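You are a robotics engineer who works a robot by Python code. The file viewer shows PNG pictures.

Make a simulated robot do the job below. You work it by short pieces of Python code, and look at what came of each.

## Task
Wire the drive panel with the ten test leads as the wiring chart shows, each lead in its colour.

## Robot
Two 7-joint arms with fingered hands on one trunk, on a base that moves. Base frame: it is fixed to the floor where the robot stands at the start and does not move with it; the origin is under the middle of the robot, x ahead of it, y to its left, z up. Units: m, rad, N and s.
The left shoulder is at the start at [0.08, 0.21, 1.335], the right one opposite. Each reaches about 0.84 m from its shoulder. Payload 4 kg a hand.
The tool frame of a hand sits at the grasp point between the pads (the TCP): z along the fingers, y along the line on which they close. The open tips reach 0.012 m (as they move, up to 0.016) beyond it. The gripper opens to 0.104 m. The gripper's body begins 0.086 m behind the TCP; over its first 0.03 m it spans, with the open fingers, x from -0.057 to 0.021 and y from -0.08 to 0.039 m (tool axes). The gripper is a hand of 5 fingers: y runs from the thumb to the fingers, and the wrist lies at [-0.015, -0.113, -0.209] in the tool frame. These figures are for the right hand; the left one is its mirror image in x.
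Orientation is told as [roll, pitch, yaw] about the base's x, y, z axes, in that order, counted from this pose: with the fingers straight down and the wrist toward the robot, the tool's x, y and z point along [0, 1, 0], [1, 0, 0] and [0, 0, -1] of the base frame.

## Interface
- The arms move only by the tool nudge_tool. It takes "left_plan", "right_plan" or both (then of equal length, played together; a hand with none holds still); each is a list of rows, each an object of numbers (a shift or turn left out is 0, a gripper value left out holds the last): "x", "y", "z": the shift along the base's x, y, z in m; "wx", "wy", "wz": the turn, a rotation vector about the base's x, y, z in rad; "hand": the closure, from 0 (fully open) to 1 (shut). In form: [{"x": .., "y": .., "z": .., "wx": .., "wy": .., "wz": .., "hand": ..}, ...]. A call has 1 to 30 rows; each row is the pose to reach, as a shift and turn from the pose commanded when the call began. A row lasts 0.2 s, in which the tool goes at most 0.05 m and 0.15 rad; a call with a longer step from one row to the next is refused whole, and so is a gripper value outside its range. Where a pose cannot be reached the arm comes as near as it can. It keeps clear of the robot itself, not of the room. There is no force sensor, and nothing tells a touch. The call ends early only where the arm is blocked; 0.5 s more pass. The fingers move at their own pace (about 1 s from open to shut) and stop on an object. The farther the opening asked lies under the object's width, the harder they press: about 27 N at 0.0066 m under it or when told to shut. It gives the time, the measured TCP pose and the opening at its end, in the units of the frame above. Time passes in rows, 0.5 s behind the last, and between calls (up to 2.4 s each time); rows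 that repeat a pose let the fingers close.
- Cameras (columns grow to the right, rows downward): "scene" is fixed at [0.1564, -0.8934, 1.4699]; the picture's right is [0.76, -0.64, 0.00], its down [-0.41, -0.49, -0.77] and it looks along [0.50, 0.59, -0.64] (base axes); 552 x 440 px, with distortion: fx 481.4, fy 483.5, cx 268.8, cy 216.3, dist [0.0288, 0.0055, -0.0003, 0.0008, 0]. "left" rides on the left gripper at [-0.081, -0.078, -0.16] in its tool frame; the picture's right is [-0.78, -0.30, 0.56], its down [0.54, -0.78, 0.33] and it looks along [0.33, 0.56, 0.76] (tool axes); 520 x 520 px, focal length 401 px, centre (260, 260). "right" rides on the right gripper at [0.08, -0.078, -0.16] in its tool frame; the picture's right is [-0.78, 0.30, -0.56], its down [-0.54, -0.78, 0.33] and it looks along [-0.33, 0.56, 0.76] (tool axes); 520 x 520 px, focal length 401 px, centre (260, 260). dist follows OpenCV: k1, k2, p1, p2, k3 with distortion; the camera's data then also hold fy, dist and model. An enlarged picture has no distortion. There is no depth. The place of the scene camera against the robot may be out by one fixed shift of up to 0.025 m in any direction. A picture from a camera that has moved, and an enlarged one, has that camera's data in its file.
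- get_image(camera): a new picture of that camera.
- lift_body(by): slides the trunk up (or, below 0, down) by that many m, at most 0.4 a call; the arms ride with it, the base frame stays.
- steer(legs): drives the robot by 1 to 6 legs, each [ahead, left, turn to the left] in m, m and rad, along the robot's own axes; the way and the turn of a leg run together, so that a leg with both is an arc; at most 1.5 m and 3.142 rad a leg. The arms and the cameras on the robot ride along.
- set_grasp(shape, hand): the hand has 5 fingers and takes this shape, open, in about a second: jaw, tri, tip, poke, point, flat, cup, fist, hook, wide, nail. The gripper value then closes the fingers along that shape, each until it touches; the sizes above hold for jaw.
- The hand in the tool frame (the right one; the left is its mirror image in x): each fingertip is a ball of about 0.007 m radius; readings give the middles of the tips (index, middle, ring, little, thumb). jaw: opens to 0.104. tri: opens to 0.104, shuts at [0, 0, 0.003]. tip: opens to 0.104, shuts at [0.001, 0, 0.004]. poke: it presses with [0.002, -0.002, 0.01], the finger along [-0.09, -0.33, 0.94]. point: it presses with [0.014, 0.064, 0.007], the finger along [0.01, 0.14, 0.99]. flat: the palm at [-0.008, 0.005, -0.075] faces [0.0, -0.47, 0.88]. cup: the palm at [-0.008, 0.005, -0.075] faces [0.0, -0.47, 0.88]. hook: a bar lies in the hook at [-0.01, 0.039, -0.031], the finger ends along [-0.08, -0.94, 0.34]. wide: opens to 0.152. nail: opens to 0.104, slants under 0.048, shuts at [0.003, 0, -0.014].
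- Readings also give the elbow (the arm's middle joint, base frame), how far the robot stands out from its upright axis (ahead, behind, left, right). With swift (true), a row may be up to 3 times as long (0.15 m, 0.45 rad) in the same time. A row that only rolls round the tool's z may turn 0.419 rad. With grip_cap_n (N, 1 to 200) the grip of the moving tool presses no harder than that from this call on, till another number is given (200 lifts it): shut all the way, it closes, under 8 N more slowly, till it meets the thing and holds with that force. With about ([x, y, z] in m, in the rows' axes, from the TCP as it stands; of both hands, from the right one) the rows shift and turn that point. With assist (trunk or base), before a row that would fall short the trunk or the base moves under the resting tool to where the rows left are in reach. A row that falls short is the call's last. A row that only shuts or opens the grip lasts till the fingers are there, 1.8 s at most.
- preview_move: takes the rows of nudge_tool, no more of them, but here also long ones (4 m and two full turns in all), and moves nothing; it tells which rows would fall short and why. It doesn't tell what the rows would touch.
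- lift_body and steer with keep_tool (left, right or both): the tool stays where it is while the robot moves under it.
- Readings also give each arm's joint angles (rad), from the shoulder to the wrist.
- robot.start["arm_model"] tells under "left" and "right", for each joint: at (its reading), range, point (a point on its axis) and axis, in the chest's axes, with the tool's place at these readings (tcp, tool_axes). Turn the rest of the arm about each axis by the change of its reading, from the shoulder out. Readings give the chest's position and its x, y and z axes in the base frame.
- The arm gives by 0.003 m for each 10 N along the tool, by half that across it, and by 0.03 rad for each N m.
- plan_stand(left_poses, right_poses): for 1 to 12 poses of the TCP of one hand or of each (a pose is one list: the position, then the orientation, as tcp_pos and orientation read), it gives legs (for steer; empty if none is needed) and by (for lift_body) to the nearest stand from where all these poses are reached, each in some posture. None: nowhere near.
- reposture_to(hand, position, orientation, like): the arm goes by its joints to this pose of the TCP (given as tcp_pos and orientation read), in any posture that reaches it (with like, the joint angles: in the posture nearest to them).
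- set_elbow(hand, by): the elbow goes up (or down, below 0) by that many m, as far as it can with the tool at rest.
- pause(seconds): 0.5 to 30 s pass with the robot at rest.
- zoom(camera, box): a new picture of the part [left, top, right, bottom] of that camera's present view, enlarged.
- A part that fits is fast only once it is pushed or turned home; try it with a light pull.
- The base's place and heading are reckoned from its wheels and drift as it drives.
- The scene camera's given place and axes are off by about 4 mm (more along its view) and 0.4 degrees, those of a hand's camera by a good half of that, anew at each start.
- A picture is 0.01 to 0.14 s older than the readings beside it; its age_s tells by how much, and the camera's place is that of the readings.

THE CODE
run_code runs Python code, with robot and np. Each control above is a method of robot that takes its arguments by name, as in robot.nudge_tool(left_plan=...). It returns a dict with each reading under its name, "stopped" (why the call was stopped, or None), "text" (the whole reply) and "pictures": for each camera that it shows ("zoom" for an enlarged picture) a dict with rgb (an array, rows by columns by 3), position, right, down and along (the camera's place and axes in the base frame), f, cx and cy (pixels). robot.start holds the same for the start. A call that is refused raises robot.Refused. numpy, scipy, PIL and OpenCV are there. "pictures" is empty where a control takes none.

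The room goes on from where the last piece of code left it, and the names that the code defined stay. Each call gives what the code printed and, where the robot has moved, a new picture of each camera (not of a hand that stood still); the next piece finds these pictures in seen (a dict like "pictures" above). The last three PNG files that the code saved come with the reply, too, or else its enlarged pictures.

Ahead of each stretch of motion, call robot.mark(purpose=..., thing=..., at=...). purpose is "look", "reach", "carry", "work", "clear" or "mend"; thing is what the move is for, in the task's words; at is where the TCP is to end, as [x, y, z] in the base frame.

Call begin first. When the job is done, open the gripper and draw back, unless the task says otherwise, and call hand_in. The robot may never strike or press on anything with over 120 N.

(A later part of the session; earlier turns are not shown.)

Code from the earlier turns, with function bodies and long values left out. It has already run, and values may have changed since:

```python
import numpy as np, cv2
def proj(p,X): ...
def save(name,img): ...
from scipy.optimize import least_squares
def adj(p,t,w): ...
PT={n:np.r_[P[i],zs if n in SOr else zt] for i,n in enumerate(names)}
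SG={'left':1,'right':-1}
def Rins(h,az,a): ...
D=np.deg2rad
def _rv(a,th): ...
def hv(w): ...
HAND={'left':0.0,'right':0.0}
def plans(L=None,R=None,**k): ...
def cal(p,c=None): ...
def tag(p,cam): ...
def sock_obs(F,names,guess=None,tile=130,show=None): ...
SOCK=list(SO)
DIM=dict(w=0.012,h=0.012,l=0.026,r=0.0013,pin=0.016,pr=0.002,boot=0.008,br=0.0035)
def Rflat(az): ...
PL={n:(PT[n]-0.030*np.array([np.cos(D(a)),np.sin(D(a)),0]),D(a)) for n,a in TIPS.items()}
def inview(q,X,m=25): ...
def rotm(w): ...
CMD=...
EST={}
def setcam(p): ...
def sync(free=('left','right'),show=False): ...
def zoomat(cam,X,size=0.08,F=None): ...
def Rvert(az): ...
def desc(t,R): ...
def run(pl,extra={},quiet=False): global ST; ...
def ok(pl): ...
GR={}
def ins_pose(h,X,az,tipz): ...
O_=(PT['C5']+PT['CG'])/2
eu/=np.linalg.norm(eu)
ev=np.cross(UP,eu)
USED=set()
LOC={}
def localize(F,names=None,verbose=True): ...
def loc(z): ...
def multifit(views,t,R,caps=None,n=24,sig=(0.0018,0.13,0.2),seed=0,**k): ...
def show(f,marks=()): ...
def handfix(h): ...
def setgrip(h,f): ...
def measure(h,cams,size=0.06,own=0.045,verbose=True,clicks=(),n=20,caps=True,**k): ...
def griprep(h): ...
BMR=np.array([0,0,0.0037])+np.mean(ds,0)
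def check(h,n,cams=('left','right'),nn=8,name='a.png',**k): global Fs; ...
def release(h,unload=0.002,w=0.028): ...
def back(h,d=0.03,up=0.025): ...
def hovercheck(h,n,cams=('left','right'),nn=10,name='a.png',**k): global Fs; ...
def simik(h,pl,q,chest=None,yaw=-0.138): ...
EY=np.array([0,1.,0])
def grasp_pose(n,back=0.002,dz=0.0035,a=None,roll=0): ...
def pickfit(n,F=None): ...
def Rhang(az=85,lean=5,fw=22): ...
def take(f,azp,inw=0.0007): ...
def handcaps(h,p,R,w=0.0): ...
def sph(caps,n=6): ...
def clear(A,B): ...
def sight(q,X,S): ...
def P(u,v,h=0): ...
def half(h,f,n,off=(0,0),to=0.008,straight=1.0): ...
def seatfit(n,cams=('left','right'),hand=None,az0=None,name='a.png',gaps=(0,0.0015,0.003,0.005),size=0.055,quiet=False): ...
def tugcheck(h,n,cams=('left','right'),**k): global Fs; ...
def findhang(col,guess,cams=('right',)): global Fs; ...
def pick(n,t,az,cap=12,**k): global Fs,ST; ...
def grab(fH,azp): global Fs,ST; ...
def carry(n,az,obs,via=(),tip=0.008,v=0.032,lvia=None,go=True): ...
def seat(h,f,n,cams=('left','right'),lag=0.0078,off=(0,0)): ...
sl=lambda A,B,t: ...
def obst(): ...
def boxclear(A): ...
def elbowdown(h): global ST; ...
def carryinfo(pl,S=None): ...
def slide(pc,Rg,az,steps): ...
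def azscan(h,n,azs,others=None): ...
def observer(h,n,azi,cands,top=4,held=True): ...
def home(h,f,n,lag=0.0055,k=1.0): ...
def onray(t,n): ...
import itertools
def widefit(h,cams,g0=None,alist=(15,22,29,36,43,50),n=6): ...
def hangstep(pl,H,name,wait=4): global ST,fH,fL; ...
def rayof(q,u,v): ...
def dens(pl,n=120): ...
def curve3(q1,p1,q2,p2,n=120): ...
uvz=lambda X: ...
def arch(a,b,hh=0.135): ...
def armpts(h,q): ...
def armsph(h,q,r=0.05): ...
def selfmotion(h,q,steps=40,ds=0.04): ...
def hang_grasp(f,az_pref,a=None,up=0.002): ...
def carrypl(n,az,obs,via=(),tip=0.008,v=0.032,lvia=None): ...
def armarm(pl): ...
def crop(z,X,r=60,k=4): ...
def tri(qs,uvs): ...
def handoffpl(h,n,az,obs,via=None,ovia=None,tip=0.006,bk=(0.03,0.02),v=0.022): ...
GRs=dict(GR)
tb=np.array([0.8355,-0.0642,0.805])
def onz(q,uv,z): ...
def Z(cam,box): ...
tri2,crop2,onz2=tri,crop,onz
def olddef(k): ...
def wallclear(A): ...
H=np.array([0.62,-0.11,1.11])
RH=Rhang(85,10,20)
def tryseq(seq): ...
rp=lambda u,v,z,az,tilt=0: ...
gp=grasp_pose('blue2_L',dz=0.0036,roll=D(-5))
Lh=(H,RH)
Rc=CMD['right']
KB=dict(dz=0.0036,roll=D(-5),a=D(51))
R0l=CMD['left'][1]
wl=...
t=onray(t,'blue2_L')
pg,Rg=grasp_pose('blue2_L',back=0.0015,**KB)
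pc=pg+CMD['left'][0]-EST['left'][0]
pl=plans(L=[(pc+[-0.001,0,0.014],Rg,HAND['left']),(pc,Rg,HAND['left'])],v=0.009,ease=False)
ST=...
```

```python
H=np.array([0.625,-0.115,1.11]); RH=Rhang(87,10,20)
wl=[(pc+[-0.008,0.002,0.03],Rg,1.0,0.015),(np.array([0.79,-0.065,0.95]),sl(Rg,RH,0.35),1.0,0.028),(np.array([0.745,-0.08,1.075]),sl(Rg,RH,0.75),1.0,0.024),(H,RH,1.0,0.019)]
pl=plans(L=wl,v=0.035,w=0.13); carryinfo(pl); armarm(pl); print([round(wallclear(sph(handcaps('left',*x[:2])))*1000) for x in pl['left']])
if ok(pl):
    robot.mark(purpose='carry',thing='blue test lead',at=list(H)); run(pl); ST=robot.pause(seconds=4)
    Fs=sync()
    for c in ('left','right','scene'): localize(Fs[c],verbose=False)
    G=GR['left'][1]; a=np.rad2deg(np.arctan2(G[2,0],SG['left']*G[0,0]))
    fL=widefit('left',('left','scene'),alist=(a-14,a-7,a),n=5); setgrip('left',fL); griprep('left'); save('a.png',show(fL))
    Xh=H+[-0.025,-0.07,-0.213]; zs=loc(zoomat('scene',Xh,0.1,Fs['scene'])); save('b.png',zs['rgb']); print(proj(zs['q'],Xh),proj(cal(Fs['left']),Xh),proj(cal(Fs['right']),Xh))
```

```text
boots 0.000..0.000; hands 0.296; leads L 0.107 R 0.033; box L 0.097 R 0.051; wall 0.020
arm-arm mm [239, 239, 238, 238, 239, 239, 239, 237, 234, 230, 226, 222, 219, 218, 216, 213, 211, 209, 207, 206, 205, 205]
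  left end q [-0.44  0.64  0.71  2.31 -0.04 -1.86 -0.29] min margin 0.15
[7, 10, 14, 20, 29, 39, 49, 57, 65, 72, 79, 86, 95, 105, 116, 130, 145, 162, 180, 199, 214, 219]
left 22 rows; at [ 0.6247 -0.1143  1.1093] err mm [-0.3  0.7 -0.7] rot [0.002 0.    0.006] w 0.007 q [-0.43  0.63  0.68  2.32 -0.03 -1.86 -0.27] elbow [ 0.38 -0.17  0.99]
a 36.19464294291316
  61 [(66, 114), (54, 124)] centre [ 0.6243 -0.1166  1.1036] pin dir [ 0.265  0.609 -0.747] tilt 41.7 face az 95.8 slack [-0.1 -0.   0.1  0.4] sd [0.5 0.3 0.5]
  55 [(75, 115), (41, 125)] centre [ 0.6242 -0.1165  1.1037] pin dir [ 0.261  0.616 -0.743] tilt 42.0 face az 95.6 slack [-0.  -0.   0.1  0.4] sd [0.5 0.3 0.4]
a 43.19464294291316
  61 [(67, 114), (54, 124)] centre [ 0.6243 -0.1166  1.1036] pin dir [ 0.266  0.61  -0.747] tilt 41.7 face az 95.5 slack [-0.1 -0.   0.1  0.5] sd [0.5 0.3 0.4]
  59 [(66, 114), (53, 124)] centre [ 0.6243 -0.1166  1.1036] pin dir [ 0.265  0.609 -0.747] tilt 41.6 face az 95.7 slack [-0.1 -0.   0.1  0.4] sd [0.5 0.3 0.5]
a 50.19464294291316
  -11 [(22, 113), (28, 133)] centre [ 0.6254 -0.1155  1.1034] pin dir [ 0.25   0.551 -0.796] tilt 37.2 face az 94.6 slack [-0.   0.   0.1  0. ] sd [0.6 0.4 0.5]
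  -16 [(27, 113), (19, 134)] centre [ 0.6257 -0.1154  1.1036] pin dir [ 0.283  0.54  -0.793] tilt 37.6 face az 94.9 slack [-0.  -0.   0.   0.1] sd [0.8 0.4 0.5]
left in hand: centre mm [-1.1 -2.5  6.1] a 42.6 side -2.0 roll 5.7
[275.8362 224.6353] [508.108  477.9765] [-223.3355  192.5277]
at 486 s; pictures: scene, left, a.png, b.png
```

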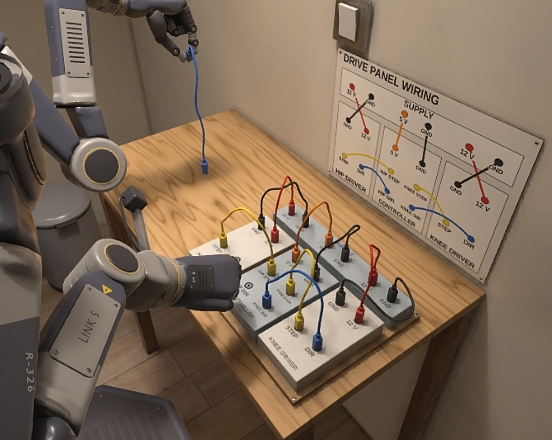

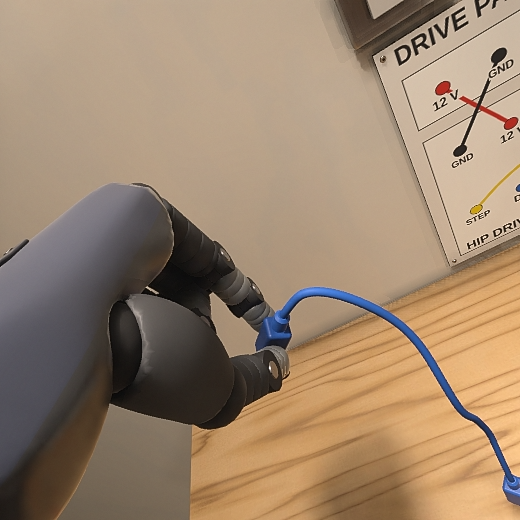

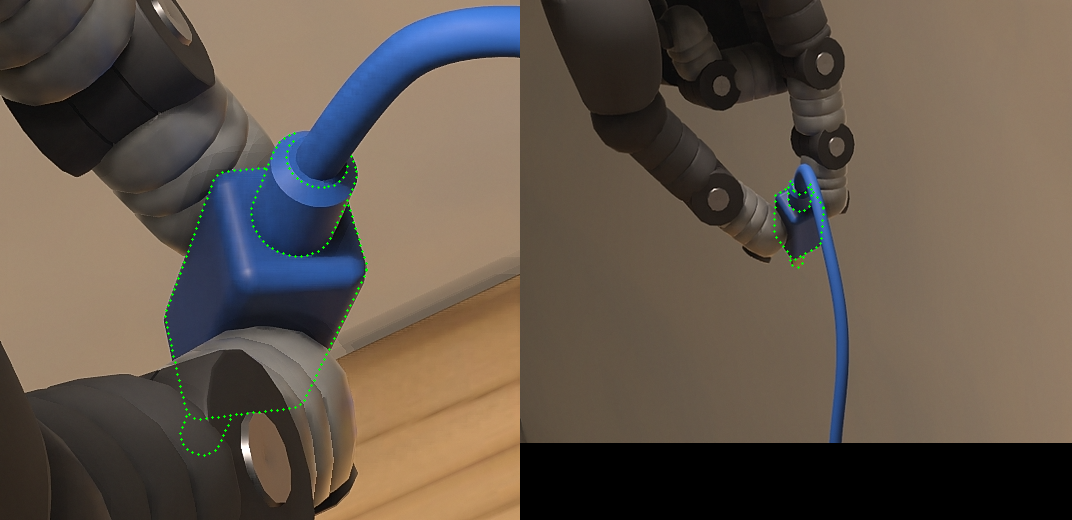

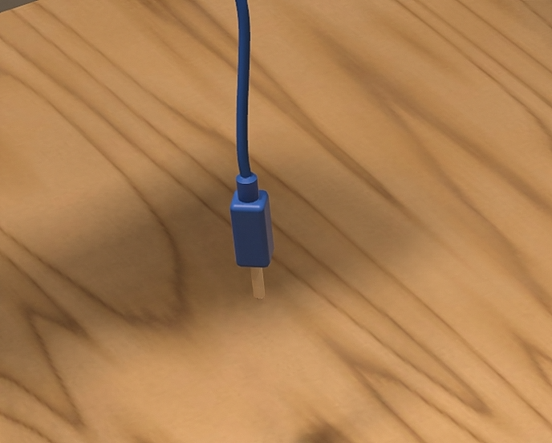

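```python
zl=loc(setcam(tag(Z('left',[420,420,520,520]),'left')))
save('a.png',zl['rgb'])
```

```text
at 486 s; pictures: a.png
```

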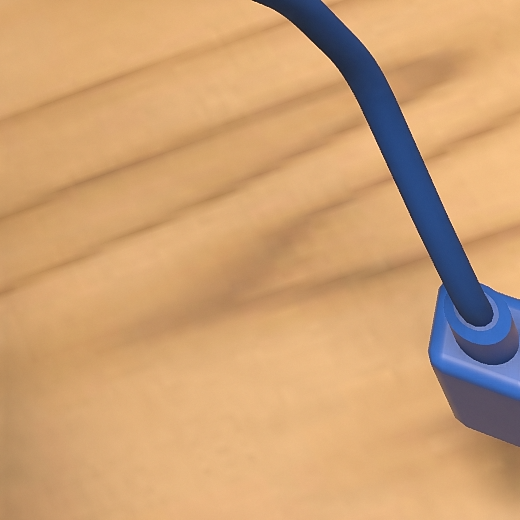

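```python
B_,r=tri2([zs['q'],zl['q']],[(247,179),(479,314)]); print(B_,r)
X=B_-[0,0,0.0215]
vs=[loc(zoomat('scene',X,0.06,Fs['scene'])),zl]
fs=[multifit(vs,X,Rvert(D(a0)),None,n=6,sig=(0.001,0.02,0.1),slack=[1.0,0.5],prior=(0.003,0.2)) for a0 in (35,55,75)]
fH=max(fs,key=lambda f:f['score']); print(desc(fH['t'],fH['R'])); save('b.png',show(fH))
pgr,Rgr,azr=hang_grasp(fH,D(-125)); Lv=np.array([np.cos(azr),np.sin(azr),0]); print(np.rad2deg(azr),pgr)
GR['right']=(np.array([-0.0024,-0.0031,0.005]),Rins('right',0,D(56)).T@Rvert(0))
front=[rp(-0.09,-0.155,0.04,-122,8),rp(-0.155,-0.15,0.04,-122,10),rp(-0.225,-0.10,0.035,-122,5)]
GR['right']=None
wr=[(p,R,None) for p,R in front]+[(pgr+0.028*Lv+[0,0,0.003],Rgr,hv(0.03),0.02)]
pl=plans(R=wr,v=0.035); carryinfo(pl); armarm(pl); print(ok({'right':pl['right']+[(pgr,Rgr,hv(0.03))]}))
```

```text
[ 0.5908 -0.1848  0.9196] [np.float64(0.05683942598359584), np.float64(0.05683942598366331)]
  86 [(106, 167), (44, 86)] centre [ 0.591  -0.1844  0.8994] pin dir [ 0.002  0.008 -1.   ] tilt 0.5 face az 44.2 slack [-0.2  0.2 -0.  -0. ] sd [0.3 0.3 0.6]
  86 [(106, 167), (44, 86)] centre [ 0.591  -0.1844  0.8994] pin dir [ 0.003  0.009 -1.   ] tilt 0.5 face az 44.1 slack [-0.2  0.2 -0.  -0. ] sd [0.3 0.3 0.6]
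  87 [(107, 167), (44, 86)] centre [ 0.591  -0.1844  0.8994] pin dir [ 0.003  0.009 -1.   ] tilt 0.5 face az 44.4 slack [-0.2  0.2 -0.  -0. ] sd [0.3 0.3 0.6]
  86 [(106, 167), (44, 86)] centre [ 0.591  -0.1844  0.8994] pin dir [ 0.003  0.009 -1.   ] tilt 0.5 face az 44.4 slack [-0.2  0.2 -0.  -0. ] sd [0.3 0.3 0.6]
  60 [(102, 168), (26, 104)] centre [ 0.5918 -0.1832  0.8985] pin dir [-0.005 -0.007 -1.   ] tilt 0.5 face az 75.0 slack [-0.3  0.1 -0.  -0.1] sd [0.3 0.3 0.6]
  60 [(101, 168), (27, 104)] centre [ 0.5917 -0.1832  0.8985] pin dir [-0.004 -0.005 -1.   ] tilt 0.4 face az 75.2 slack [-0.2  0.1 -0.  -0.1] sd [0.3 0.3 0.6]
centre [ 0.591  -0.1844  0.8994] pin dir [ 0.003  0.009 -1.   ] tilt 0.5 face az 44.4
-135.5986717550964 [ 0.5904 -0.186   0.9037]
boots 0.000..0.000; hands 0.076; leads L 0.273 R 0.024; box L 0.323 R 0.064; wall 0.220
arm-arm mm [202, 179, 144, 110, 78, 51, 31, 19, 9, -5, -14, -17]
  right end q [-1.37  0.29  0.39  1.64 -0.8  -1.37  1.78] min margin 0.11
PREVIEW ['right hand would fall short: row 11, 12, 13 (row 11: the arm would meet the other arm; short by 0.013 m and 0.052 rad; the last pose is in reach with the trunk moved by -0.05 m; with assist the robot looks for a place from which the rows are in reach)']
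False
at 486 s; pictures: scene, b.png
```

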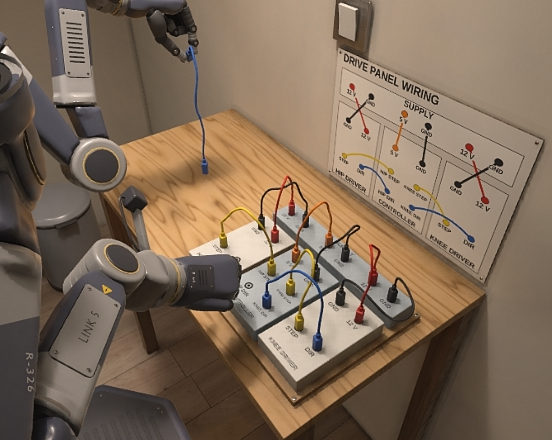

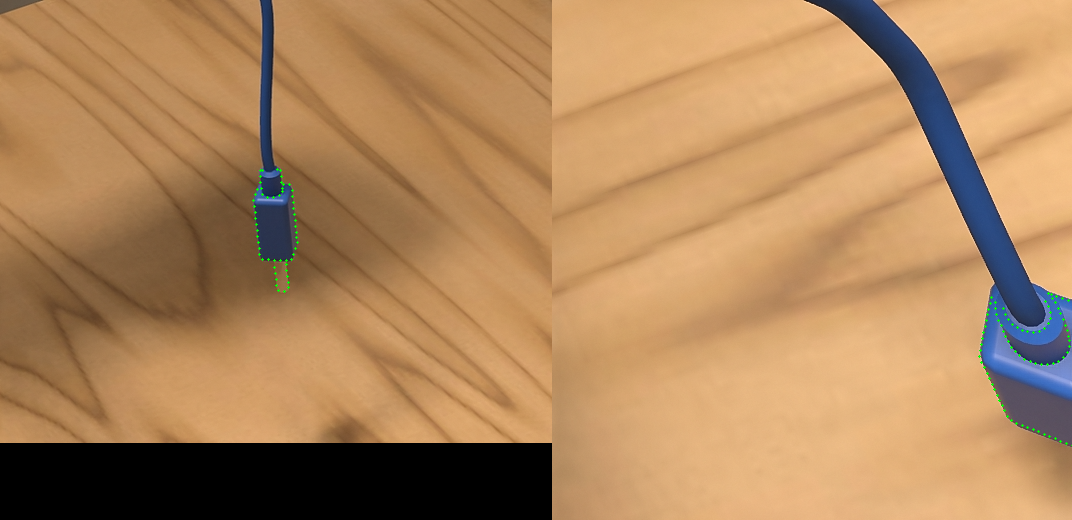

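```python
DAZ=D(12)
pgr,Rgr,azr=hang_grasp(fH,D(-125)); Lv=np.array([np.cos(azr),np.sin(azr),0]); print(np.rad2deg(azr),pgr)
wr=[(p,R,None) for p,R in front]+[(pgr+0.025*Lv+[0,0,0.003],Rgr,hv(0.03),0.02)]
pl=plans(R=wr,v=0.035); carryinfo(pl); armarm({'right':pl['right']+[(pgr,Rgr,hv(0.03))]}); print(ok({'right':pl['right']+[(pgr,Rgr,hv(0.03))]}))
qs,_=simik('right',pl['right'],ST['right_joint angles'])
for q in qs[::2]:
    a_=armpts('right',q); print(np.round(q,2),'elbow',np.round(a_[3],2),'wrist',np.round(a_[5],2),round(np.hypot(*(a_[5][:2]-[0.138,-0.264])),3))
```

```text
-123.5986717550964 [ 0.5908 -0.186   0.9037]
boots 0.000..0.000; hands 0.087; leads L 0.273 R 0.025; box L 0.323 R 0.063; wall 0.220
arm-arm mm [202, 178, 143, 107, 76, 48, 29, 22, 23, 19, 19, 19, 4]
  right end q [-1.31  0.3   0.43  1.61 -0.64 -1.19  1.54] min margin 0.11
True
[-1.36 -1.04  0.4   2.35 -0.48 -0.88  2.1 ] elbow [ 0.09 -0.74  1.11] wrist [ 0.26 -0.49  1.06] 0.261
[-1.38 -0.76  0.26  2.3  -0.73 -1.08  2.06] elbow [ 0.12 -0.69  1.04] wrist [ 0.26 -0.43  1.06] 0.207
[-1.44 -0.44  0.21  2.17 -0.8  -1.24  1.96] elbow [ 0.15 -0.62  0.98] wrist [ 0.27 -0.36  1.05] 0.166
[-1.41 -0.11  0.35  1.99 -0.66 -1.25  1.7 ] elbow [ 0.17 -0.53  0.95] wrist [ 0.33 -0.31  1.06] 0.2
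[-1.37  0.09  0.4   1.83 -0.63 -1.23  1.6 ] elbow [ 0.19 -0.48  0.94] wrist [ 0.37 -0.27  1.06] 0.237
[-1.33  0.21  0.43  1.72 -0.62 -1.22  1.54] elbow [ 0.2  -0.44  0.95] wrist [ 0.41 -0.26  1.07] 0.267
at 486 s; pictures: scene
```

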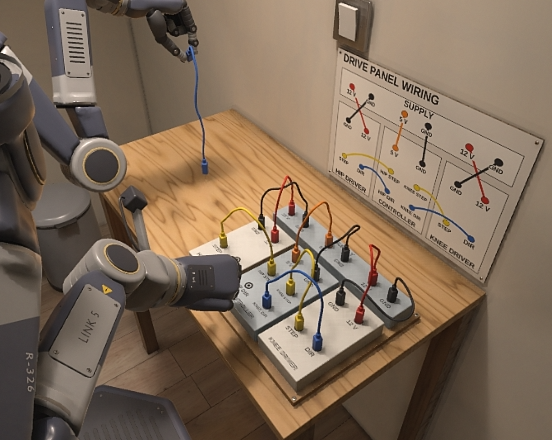

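```python
GR['right']=(np.array([-0.0024,-0.0031,0.005]),Rins('right',0,D(56)).T@Rvert(0))
front=[rp(-0.09,-0.155,0.04,-122,0),rp(-0.155,-0.152,0.04,-122,2),rp(-0.228,-0.10,0.035,-122,0)]
GR['right']=None
wr=[(p,R,None) for p,R in front]+[(pgr+0.024*Lv+[0,0,0.003],Rgr,hv(0.03),0.02)]
pl=plans(R=wr,v=0.033); carryinfo(pl); armarm(pl)
if ok({'right':pl['right']+[(pgr,Rgr,hv(0.03))]}):
    robot.mark(purpose='reach',thing='hanging plug of the blue test lead',at=list(pgr)); run(pl)
    Fs=sync(); localize(Fs['right'],verbose=False)
    zr=loc(zoomat('right',fH['t'],0.055,Fs['right']))
    f2=multifit([zr]+fH['views'],fH['t'],fH['R'],None,n=12,sig=(0.0015,0.03,0.05),slack=[0.3,1.2,0.9]); save('b.png',show(f2))
    p,R=handfix('right'); d=f2['t']-p-R@BMR; print('plug - ball mid mm',-d@Lv*1000,d@R[:,1]*1000,d[2]*1000)
```

```text
boots 0.000..0.000; hands 0.086; leads L 0.273 R 0.026; box L 0.323 R 0.064; wall 0.220
arm-arm mm [203, 182, 153, 122, 93, 67, 44, 33, 28, 25, 20, 19, 19]
  right end q [-1.53  0.26  0.69  1.71 -0.65 -1.18  1.48] min margin 0.10
right 13 rows; at [ 0.5761 -0.2051  0.9074] err mm [-1.4  0.9  0.7] rot [ 0.    -0.002  0.003] w 0.0274 q [-1.44  0.24  0.56  1.72 -0.63 -1.2   1.5 ] elbow [ 0.2  -0.43  0.95]
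  149 [(100, 137), (105, 167), (44, 86)] centre [ 0.5915 -0.1847  0.9006] pin dir [ 0.004  0.006 -1.   ] tilt 0.4 face az 45.7 slack [-0.  -0.2 -0.7  1.2  0.1  0.8] sd [0.3 0.2 0.5]
  148 [(100, 137), (106, 167), (43, 87)] centre [ 0.5915 -0.1847  0.9006] pin dir [ 0.004  0.006 -1.   ] tilt 0.4 face az 45.5 slack [-0.  -0.2 -0.7  1.2  0.1  0.7] sd [0.3 0.2 0.5]
plug - ball mid mm 23.85807307151766 1.6169500883174441 -3.6669048959615256
at 489 s; pictures: scene, right, b.png
```

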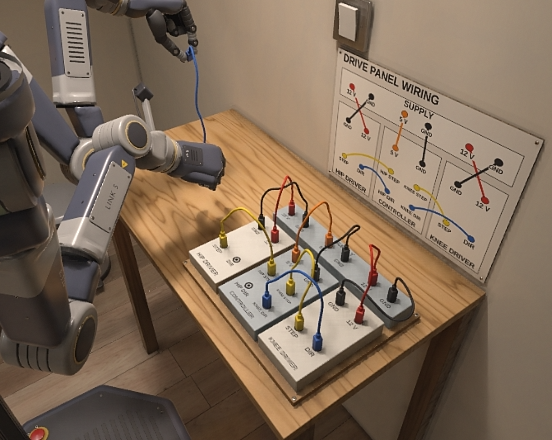

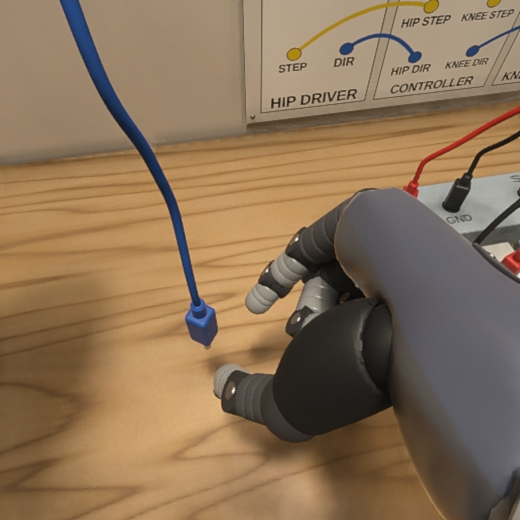

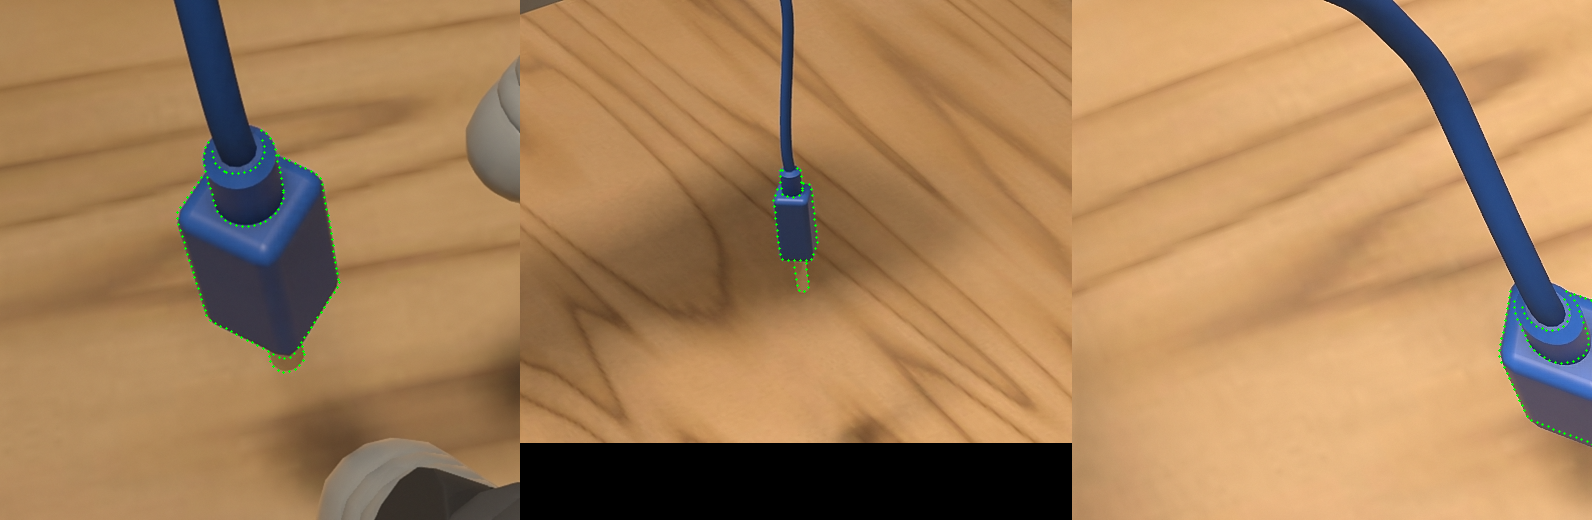

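```python
take(f2,-125); DAZ=0
for i in range(3):
    ft=np.array(ST['right_fingertips'])[[0,4]]
    if ft[0,1]-ft[1,1]>0.0255: ST=robot.pause(seconds=0.6)
Fs=sync(); localize(Fs['right'],verbose=False)
fR=measure('right',('right',),n=12,prior=(0.0012,0.12),sig=(0.001,0.06,0.12)); setgrip('right',fR); griprep('right'); save('a.png',show(fR))
azscan('right','HD',[-135,-145,-155])
VIA=[(-0.225,-0.10,0.035,0.05),(-0.155,-0.152,0.04,0.2),(-0.105,-0.135,0.03,0.8)]
for obs in ((-0.12,0.055,0.04,50),(-0.15,-0.035,0.03,62),(-0.15,-0.05,0.03,80)):
    observer('right','HD',-145,[obs]); pl,pR=carrypl('HD',-145,obs,VIA,lvia=[([0.6,0.55,0.55],0.55)]); carryinfo(pl); armarm(pl); print(ok(pl))
```

```text
right 5 rows; at [ 0.5927 -0.1859  0.9065] err mm [0.4 0.3 1.4] rot [ 0.001  0.005 -0.004] w 0.009 q [-1.4   0.31  0.56  1.63 -0.64 -1.17  1.48] elbow [ 0.2  -0.41  0.96]
[ 0.0017  0.0101  0.0041  0.0006 -0.0116  0.0016]
  45 [(71, 99)] centre [ 0.5904 -0.185   0.9012] pin dir [-0.01   0.012 -1.   ] tilt 0.9 face az 56.3 slack [ 0. -0.] sd [0.7 0.4 0.9]
  45 [(71, 99)] centre [ 0.5904 -0.185   0.9011] pin dir [-0.01   0.012 -1.   ] tilt 0.9 face az 56.2 slack [ 0. -0.] sd [0.7 0.4 0.9]
right in hand: centre mm [-2.6 -2.4  3.7] a 54.9 side -0.7 roll 1.2
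  right HD az -135 plugs 16 mm, arches 13, panel 6 mm, reach 0.000/0.54
  right HD az -145 plugs 16 mm, arches 19, panel 6 mm, reach 0.000/0.58
  right HD az -155 plugs 14 mm, arches 18, panel 6 mm, reach 0.000/0.64
  7.0 (-0.12, 0.055, 0.04, 50) [ 4.  4. -0.] 85 0.117 0.064 46
boots 0.136..0.202; hands 0.069; leads L 0.064 R 0.014; box L 0.059 R 0.008; wall 0.201
arm-arm mm [15, 29, 47, 58, 74, 96, 119, 138, 150, 147, 131, 121, 117, 116]
  left end q [-0.57  0.4   0.94  1.53  0.72 -1.79 -0.44] min margin 0.15
  right end q [-1.47 -0.34  0.53  2.06 -0.62 -1.4   2.02] min margin 0.28
True
  7.7 (-0.15, -0.035, 0.03, 62) [ 9.  3. -2.] 134 0.116 0.097 41
boots 0.156..0.203; hands 0.068; leads L 0.097 R 0.014; box L 0.079 R 0.008; wall 0.251
arm-arm mm [16, 34, 61, 86, 102, 118, 138, 151, 148, 133, 123, 119, 117, 116]
  left end q [-0.75 -0.28  0.86  1.93  1.16 -1.32 -0.16] min margin 0.15
  right end q [-1.47 -0.34  0.53  2.06 -0.62 -1.4   2.02] min margin 0.28
True
  7.4 (-0.15, -0.05, 0.03, 80) [ 9.  3. -3.] 92 0.118 0.105 41
boots 0.160..0.203; hands 0.068; leads L 0.105 R 0.014; box L 0.079 R 0.008; wall 0.257
arm-arm mm [17, 35, 66, 90, 93, 103, 117, 128, 138, 132, 125, 121, 119, 119]
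  left end q [-0.7  -0.63  0.56  2.12  1.03 -0.76  0.16] min margin 0.16
  right end q [-1.47 -0.34  0.53  2.06 -0.62 -1.4   2.02] min margin 0.28
True
at 493 s; pictures: scene, right, a.png
```

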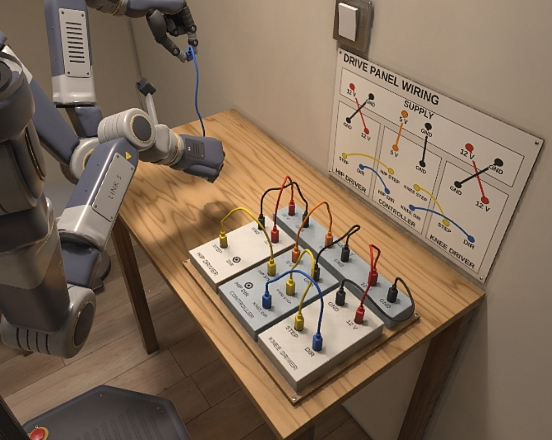

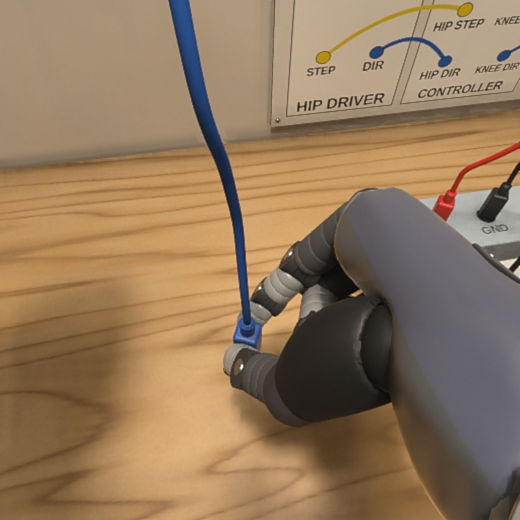

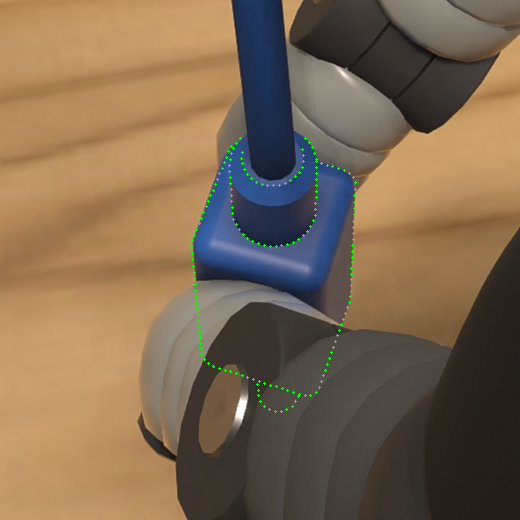

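```python
for azi in (-136,-142):
    print(azi); o=observer('right','HD',azi,itertools.product([-0.15,-0.14,-0.13],[-0.04,-0.03,-0.02,-0.01,0.0],[0.015,0.03],[60,70,80,90]),top=6)
```

```text
-136
  8.7 (-0.15, -0.01, 0.015, 60) [ 8.  5. -0.] 104 0.123 0.091 40
  8.7 (-0.15, 0.0, 0.015, 60) [ 6.  5. -0.] 92 0.125 0.091 40
  8.7 (-0.14, 0.0, 0.015, 60) [ 6.  5. -0.] 99 0.115 0.082 41
  8.6 (-0.15, -0.02, 0.015, 60) [ 9.  5. -1.] 115 0.121 0.091 40
  8.6 (-0.15, 0.0, 0.03, 60) [ 6.  5. -1.] 102 0.125 0.095 42
  8.6 (-0.14, -0.01, 0.015, 60) [ 8.  5. -1.] 111 0.113 0.081 41
-142
  8.5 (-0.15, -0.01, 0.015, 60) [ 8.  5. -1.] 104 0.12 0.091 40
  8.5 (-0.15, 0.0, 0.015, 60) [ 6.  5. -1.] 92 0.122 0.091 40
  8.5 (-0.14, 0.0, 0.015, 60) [ 6.  4. -1.] 99 0.113 0.082 41
  8.4 (-0.15, -0.02, 0.015, 60) [ 9.  4. -1.] 115 0.118 0.091 40
  8.4 (-0.15, -0.03, 0.015, 60) [10.  4. -1.] 127 0.118 0.092 39
  8.4 (-0.14, -0.01, 0.015, 60) [ 8.  4. -1.] 111 0.11 0.081 41
at 493 s; pictures: none, as the robot has not moved
```

```python
obs=(-0.14,-0.02,0.025,66); observer('right','HD',-138,[obs])
pl,pR=carrypl('HD',-138,obs,VIA,lvia=[([0.6,0.55,0.55],0.55)],v=0.03); carryinfo(pl); armarm(pl)
if ok(pl):
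    robot.mark(purpose='carry',thing='blue test lead to socket DIR of the hip driver',at=list(pR)); run(pl)
    fR=hovercheck('right','HD',nn=16)
```

```text
8.0 (-0.14, -0.02, 0.025, 66) [ 9.  4. -2.] 111 0.112 0.085 42
boots 0.142..0.203; hands 0.068; leads L 0.085 R 0.009; box L 0.067 R 0.008; wall 0.245
arm-arm mm [16, 32, 58, 81, 97, 110, 128, 144, 147, 133, 120, 114, 112, 112]
  left end q [-0.78 -0.28  0.83  1.92  1.11 -1.21 -0.1 ] min margin 0.15
  right end q [-1.48 -0.42  0.57  2.09 -0.53 -1.28  1.95] min margin 0.28
left 14 rows; at [ 0.5094 -0.2442  0.8984] err mm [-0.1  0.3 -0.6] rot [-0.001  0.004  0.003] w 0.0067 q [-0.74 -0.28  0.8   1.92  1.11 -1.23 -0.11] elbow [ 0.18 -0.01  0.96]
right 14 rows; at [ 0.5152 -0.3928  0.8846] err mm [-0.3 -1.5  1.4] rot [-0.001 -0.002  0.001] w 0.0081 q [-1.37 -0.4   0.5   2.1  -0.55 -1.26  1.9 ] elbow [ 0.14 -0.61  0.97]
sockets seen {'left': 1, 'right': 0} tips [ 0.0017  0.0101  0.0041  0.0004 -0.0119  0.0034]
  52 [(67, 157), (51, 103)] centre [ 0.5153 -0.3901  0.8779] pin dir [ 0.024  0.021 -0.999] tilt 1.8 face az 41.4 slack [-0.1 -0.2  0.1  0.2] sd [0.2 0.4 0.3]
  52 [(61, 154), (55, 101)] centre [ 0.5155 -0.3906  0.878 ] pin dir [ 0.033 -0.016 -0.999] tilt 2.1 face az 39.4 slack [-0.1 -0.2  0.1  0.2] sd [0.2 0.4 0.3]
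tip - HD mm [2.  0.1 7.3] tilt 1.8
right in hand: centre mm [-2.4 -1.7  5.4] a 56.7 side -0.7 roll 0.7
at 496 s; pictures: scene, right, left, a.png
```

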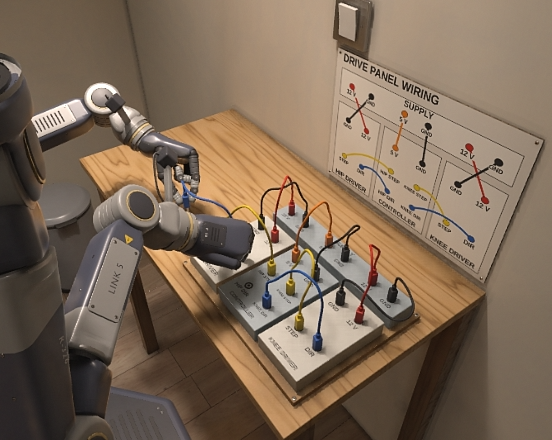

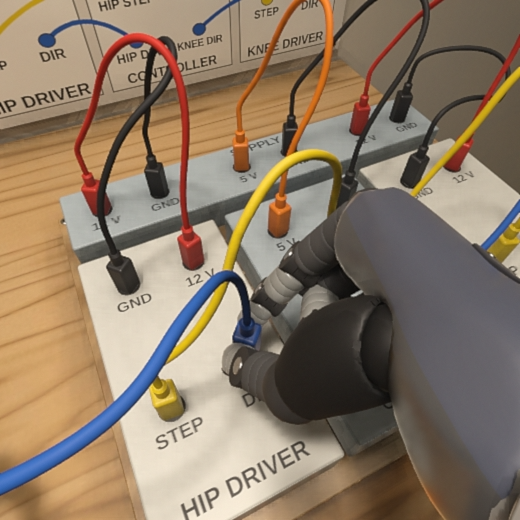

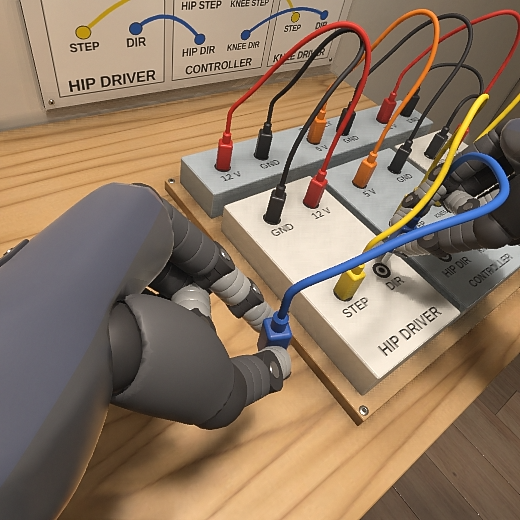

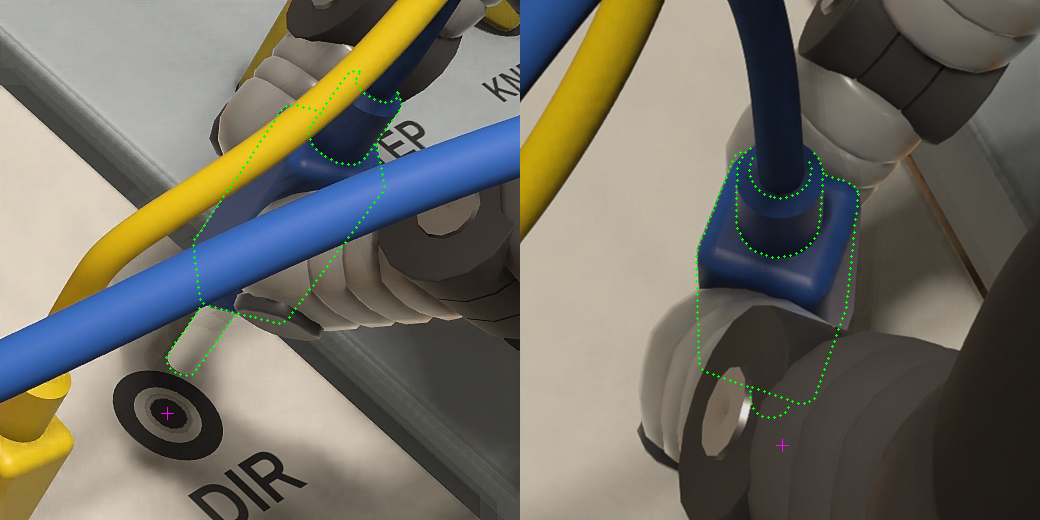

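```python
def rect(z,q,X,hw,hh,s=0.00015):
    gx,gy=np.meshgrid(np.arange(-hw,hw+1e-9,s),np.arange(hh,-hh-1e-9,-s)); Pp=X+gx[...,None]*eu+gy[...,None]*ev
    m=proj(q,Pp).astype(np.float32)-0.5
    return cv2.remap(cv2.cvtColor(z['rgb'],cv2.COLOR_RGB2GRAY),m[...,0],m[...,1],cv2.INTER_LINEAR,borderMode=cv2.BORDER_REPLICATE).astype(np.float32)
def hp(im): l=np.log(im+8); return cv2.GaussianBlur(l,(0,0),1.5)-cv2.GaussianBlur(l,(0,0),14)
LM={}
def learn(c,pts,hw=0.009,hh=0.005):
    ims=[]
    for nm,(u,v) in pts.items():
        X=P(u,v); X[2]=PT['HD'][2]
        if not inview(cal(Fs[c]),X,18): continue
        z=loc(zoomat(c,X,0.035,Fs[c])); LM[nm]=(X,rect(z,z['q'],X,hw,hh),hw,hh); ims.append(LM[nm][1])
    return np.concatenate(ims,1).astype(np.uint8)
def lmobs(c,thr=0.8):
    out={}; s=0.00015
    for nm,(X,T,hw,hh) in LM.items():
        if not inview(cal(Fs[c]),X,18): continue
        z=zoomat(c,X,0.04,Fs[c]); q=cal(z); im=rect(z,q,X,hw+0.003,hh+0.003)
        cc=cv2.matchTemplate(hp(im),hp(T),cv2.TM_CCOEFF_NORMED); _,mx,_,(i,j)=cv2.minMaxLoc(cc)
        if mx<thr or min(i,j)==0 or i==cc.shape[1]-1 or j==cc.shape[0]-1: continue
        di=0.5*(cc[j,i-1]-cc[j,i+1])/(cc[j,i-1]-2*cc[j,i]+cc[j,i+1]); dj=0.5*(cc[j-1,i]-cc[j+1,i])/(cc[j-1,i]-2*cc[j,i]+cc[j+1,i])
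        d=((i+di)*s-0.003)*eu-((j+dj)*s-0.003)*ev; out[nm]=(q,proj(q,X+d),X,mx,d)
    return out
print(P(0,0),PT['HD'])
labs={'STEP':(-0.135,-0.101),'HIP':(-0.133,-0.128),'DRI':(-0.11,-0.128),'VER':(-0.093,-0.128),'GND':(-0.135,-0.015),'12V':(-0.091,-0.015),'DIR':(-0.091,-0.101)}
localize(Fs['left']); save('a.png',learn('left',labs))
o=lmobs('right',0.5)
for k,v in o.items(): print(k,round(v[3],2),np.round(v[4]*1000,2))
```

```text
[ 0.5915 -0.487   0.8419] [ 0.514  -0.3895  0.8419]
left 1 sockets; corr [ 0.4  0.6 -0.5  0.6 -0.1  0.3] rms mm 0.02
STEP 0.99 [-0.61  0.61 -0.  ]
HIP 0.99 [-0.62  0.53 -0.  ]
DRI 0.99 [-0.63  0.54 -0.  ]
VER 0.99 [-0.58  0.55 -0.  ]
GND 0.98 [-0.54  0.73 -0.  ]
12V 0.93 [-0.56  0.79 -0.  ]
DIR 0.6 [-0.61  0.68 -0.  ]
at 496 s; pictures: a.png
```

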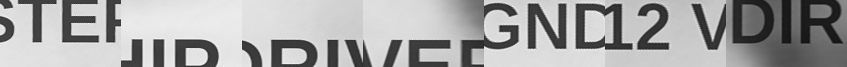

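```python
def localize(F,names=None,verbose=True):
    c=F['cam']; q=cal(F); names=[n for n in (names or SOCK) if n not in USED and inview(q,PT[n],14)]
    o={n:(cal(v[0]),np.array(v[1:3]),PT[n],v[3]) for n,v in sock_obs(F,names).items() if (v[3]>0.82 and np.linalg.norm(v[4])<0.004) or (v[3]>0.7 and np.linalg.norm(v[4])<0.002)}
    if c!='scene': o.update({'lm'+k:(v[0],v[1],v[2],0.85) for k,v in lmobs(c,0.88).items()})
    cen=F['tool'][0] if c!='scene' else O_
    if not o:
        LOC[c]=(cen,np.zeros(6),0)
        if verbose: print(c,'no sockets')
        return {}
    def ap(q,x): return adj(q,x[:3]+(rotm(x[3:])-np.eye(3))@(q['position']-cen),x[3:])
    def f(x):
        r=[x[:3]/(0.0008 if c!='scene' else 0.002),x[3:]/0.002]
        for q,uv,X,sc in o.values(): r.append((proj(ap(q,x),X)-uv)*((X-q['position'])@q['along'])/q['f']/(0.0001 if sc>0.9 else 0.0002))
        return np.concatenate(r)
    s=least_squares(f,np.zeros(6),x_scale=0.001,loss='soft_l1'); LOC[c]=(cen,s.x,len(o))
    if verbose: print(c,list(o),'corr',np.round(s.x*1000,1),'rms mm %.2f'%(0.1*np.sqrt(np.mean(s.fun[6:]**2))))
    return o
localize(Fs['right'])
fR=hovercheck('right','HD',nn=24)
```

```text
right ['lmSTEP', 'lmHIP', 'lmDRI', 'lmVER', 'lmGND', 'lm12V'] corr [ 0.6 -0.6 -0.  -0.2 -0.  -1.2] rms mm 0.02
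sockets seen {'left': 8, 'right': 6} tips [ 0.0017  0.0101  0.0041  0.0004 -0.0119  0.0034]
  51 [(66, 157), (50, 105)] centre [ 0.5157 -0.3908  0.8776] pin dir [ 0.025  0.017 -1.   ] tilt 1.7 face az 41.4 slack [ 0.  0.  0. -0.] sd [0.2 0.3 0.3]
  51 [(65, 157), (52, 104)] centre [ 0.5157 -0.3907  0.8776] pin dir [ 0.025  0.018 -1.   ] tilt 1.7 face az 41.6 slack [ 0.  0. -0. -0.] sd [0.2 0.3 0.3]
tip - HD mm [ 2.5 -0.7  7. ] tilt 1.7
right in hand: centre mm [-2.7 -1.8  5.5] a 56.6 side -0.5 roll 0.6
at 496 s; pictures: a.png
```

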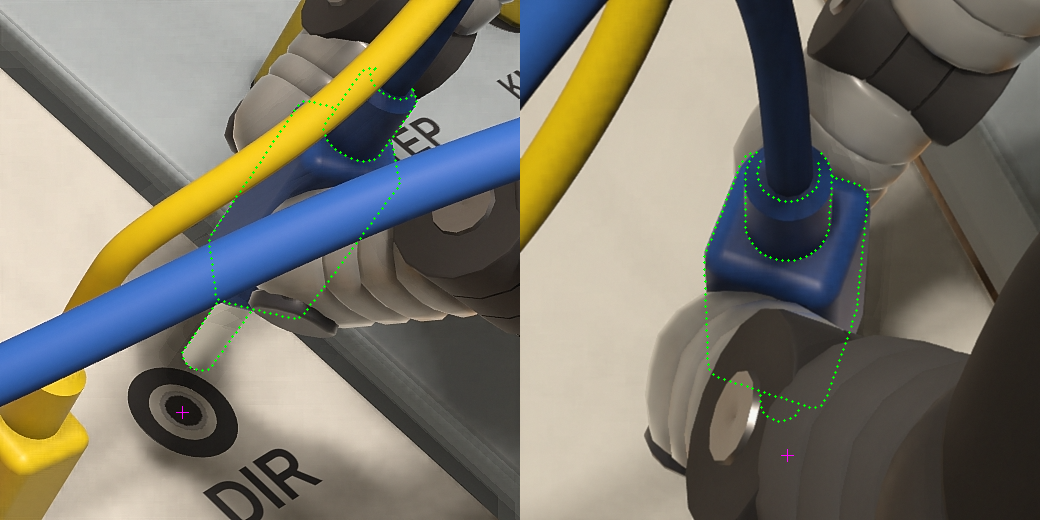

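```python
half('right',fR,'HD'); f=check('right','HD',nn=12)
```

```text
right 5 rows; at [ 0.5132 -0.3905  0.869 ] err mm [-0.8 -0.2  0.6] rot [ 0.002 -0.003 -0.   ] w 0.0081 q [-1.37 -0.39  0.48  2.06 -0.55 -1.26  1.91] elbow [ 0.14 -0.61  0.98]
hand - cmd mm [-0.4 -1.1  0.9] tips [ 0.0017  0.0101  0.0041  0.0014 -0.0119  0.0025]
  54 [(56, 154), (62, 101)] centre [ 0.5133 -0.3896  0.8637] pin dir [ 0.018  0.002 -1.   ] tilt 1.0 face az 36.3 slack [-0.1 -0.1  0.1  0.1] sd [0.2 0.4 0.4]
  31 [(42, 149), (53, 103)] centre [ 0.5131 -0.3896  0.8652] pin dir [ 0.032 -0.023 -0.999] tilt 2.2 face az 38.8 slack [-0.1 -0.2  0.1  0.2] sd [0.2 0.5 0.4]
tip - HD mm [-0.2  0.  -7. ] tilt 1.0
right in hand: centre mm [-2.2 -1.6  5.3] a 57.2 side 0.0 roll 5.7
at 497 s; pictures: scene, right, a.png
```

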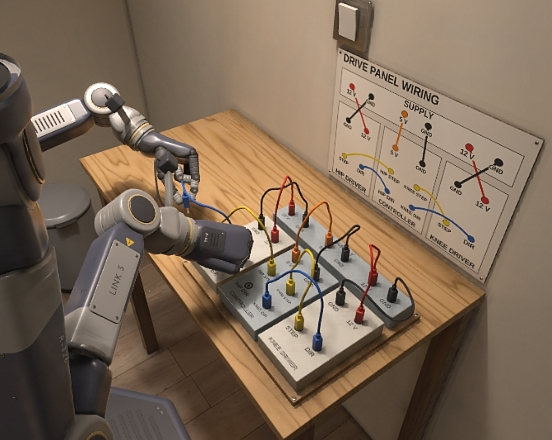

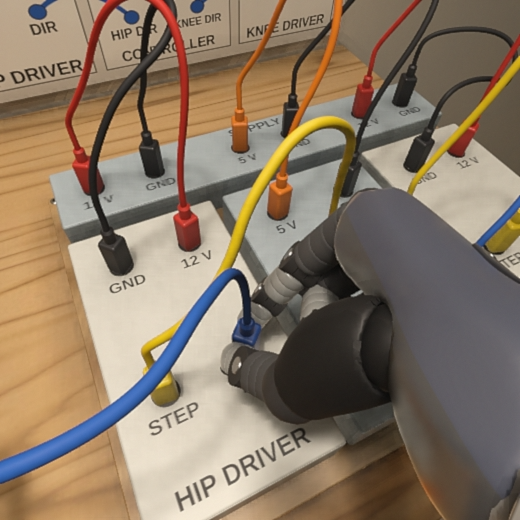

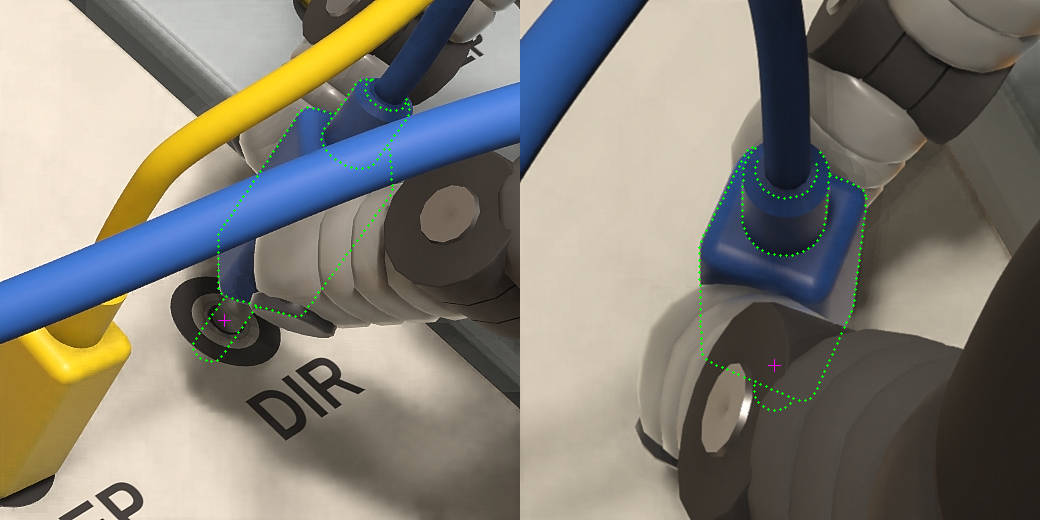

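```python
home('right',f,'HD',lag=0.0078,k=0.7); Fs=sync(free=['left'])
for c in ('left','right'): localize(Fs[c],verbose=False)
print('hand - cmd mm',np.round((handfix('right')[0]-CMD['right'][0])*1000,1),'tips',np.array(ST['right_fingertips'])[[0,4]].ravel())
f=seatfit('HD',('left','right'),'right',name='b.png'); gap=f['t'][2]-PT['HD'][2]-DIM['l']/2
if gap<0.004:
    f=tugcheck('right','HD',extra=0.002+max(0,gap-0.001))
```

```text
side mm [ 0.5  0.  -0. ] down mm 16.1 raise 0
right 6 rows; at [ 0.5134 -0.3899  0.859 ] err mm [-1.1  0.4  6.7] rot [ 0.005 -0.011  0.001] w 0.0076 q [-1.39 -0.41  0.49  2.03 -0.57 -1.23  1.96] elbow [ 0.14 -0.61  0.98]
hand - cmd mm [ 0.1 -1.   6.6] tips [ 0.0011  0.0116  0.0041  0.0023 -0.011   0.0026]
HD gap mm [(np.float64(1.3), 13), (np.float64(1.3), 5), (np.float64(0.8), 3)] [(28, 146), (49, 101)] slack [-0.1  0.  -0.4 -0.1]
right 4 rows; at [ 0.5141 -0.3908  0.8601] err mm [-0.5  0.3 -1.8] rot [ 0.001 -0.001  0.002] w 0.0064 q [-1.38 -0.4   0.49  2.04 -0.55 -1.24  1.93] elbow [ 0.14 -0.61  0.97]
hand - cmd mm [-0.2 -0.2 -2. ] tips [ 0.0013  0.0101  0.0042 -0.0002 -0.0118  0.0034]
HD gap mm [(np.float64(0.7), 34), (np.float64(0.6), 31), (np.float64(0.6), 31)] [(38, 147), (59, 106)] slack [-0.1  0.1  0.1 -0.1]
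at 500 s; pictures: scene, right, b.png, a.png
```

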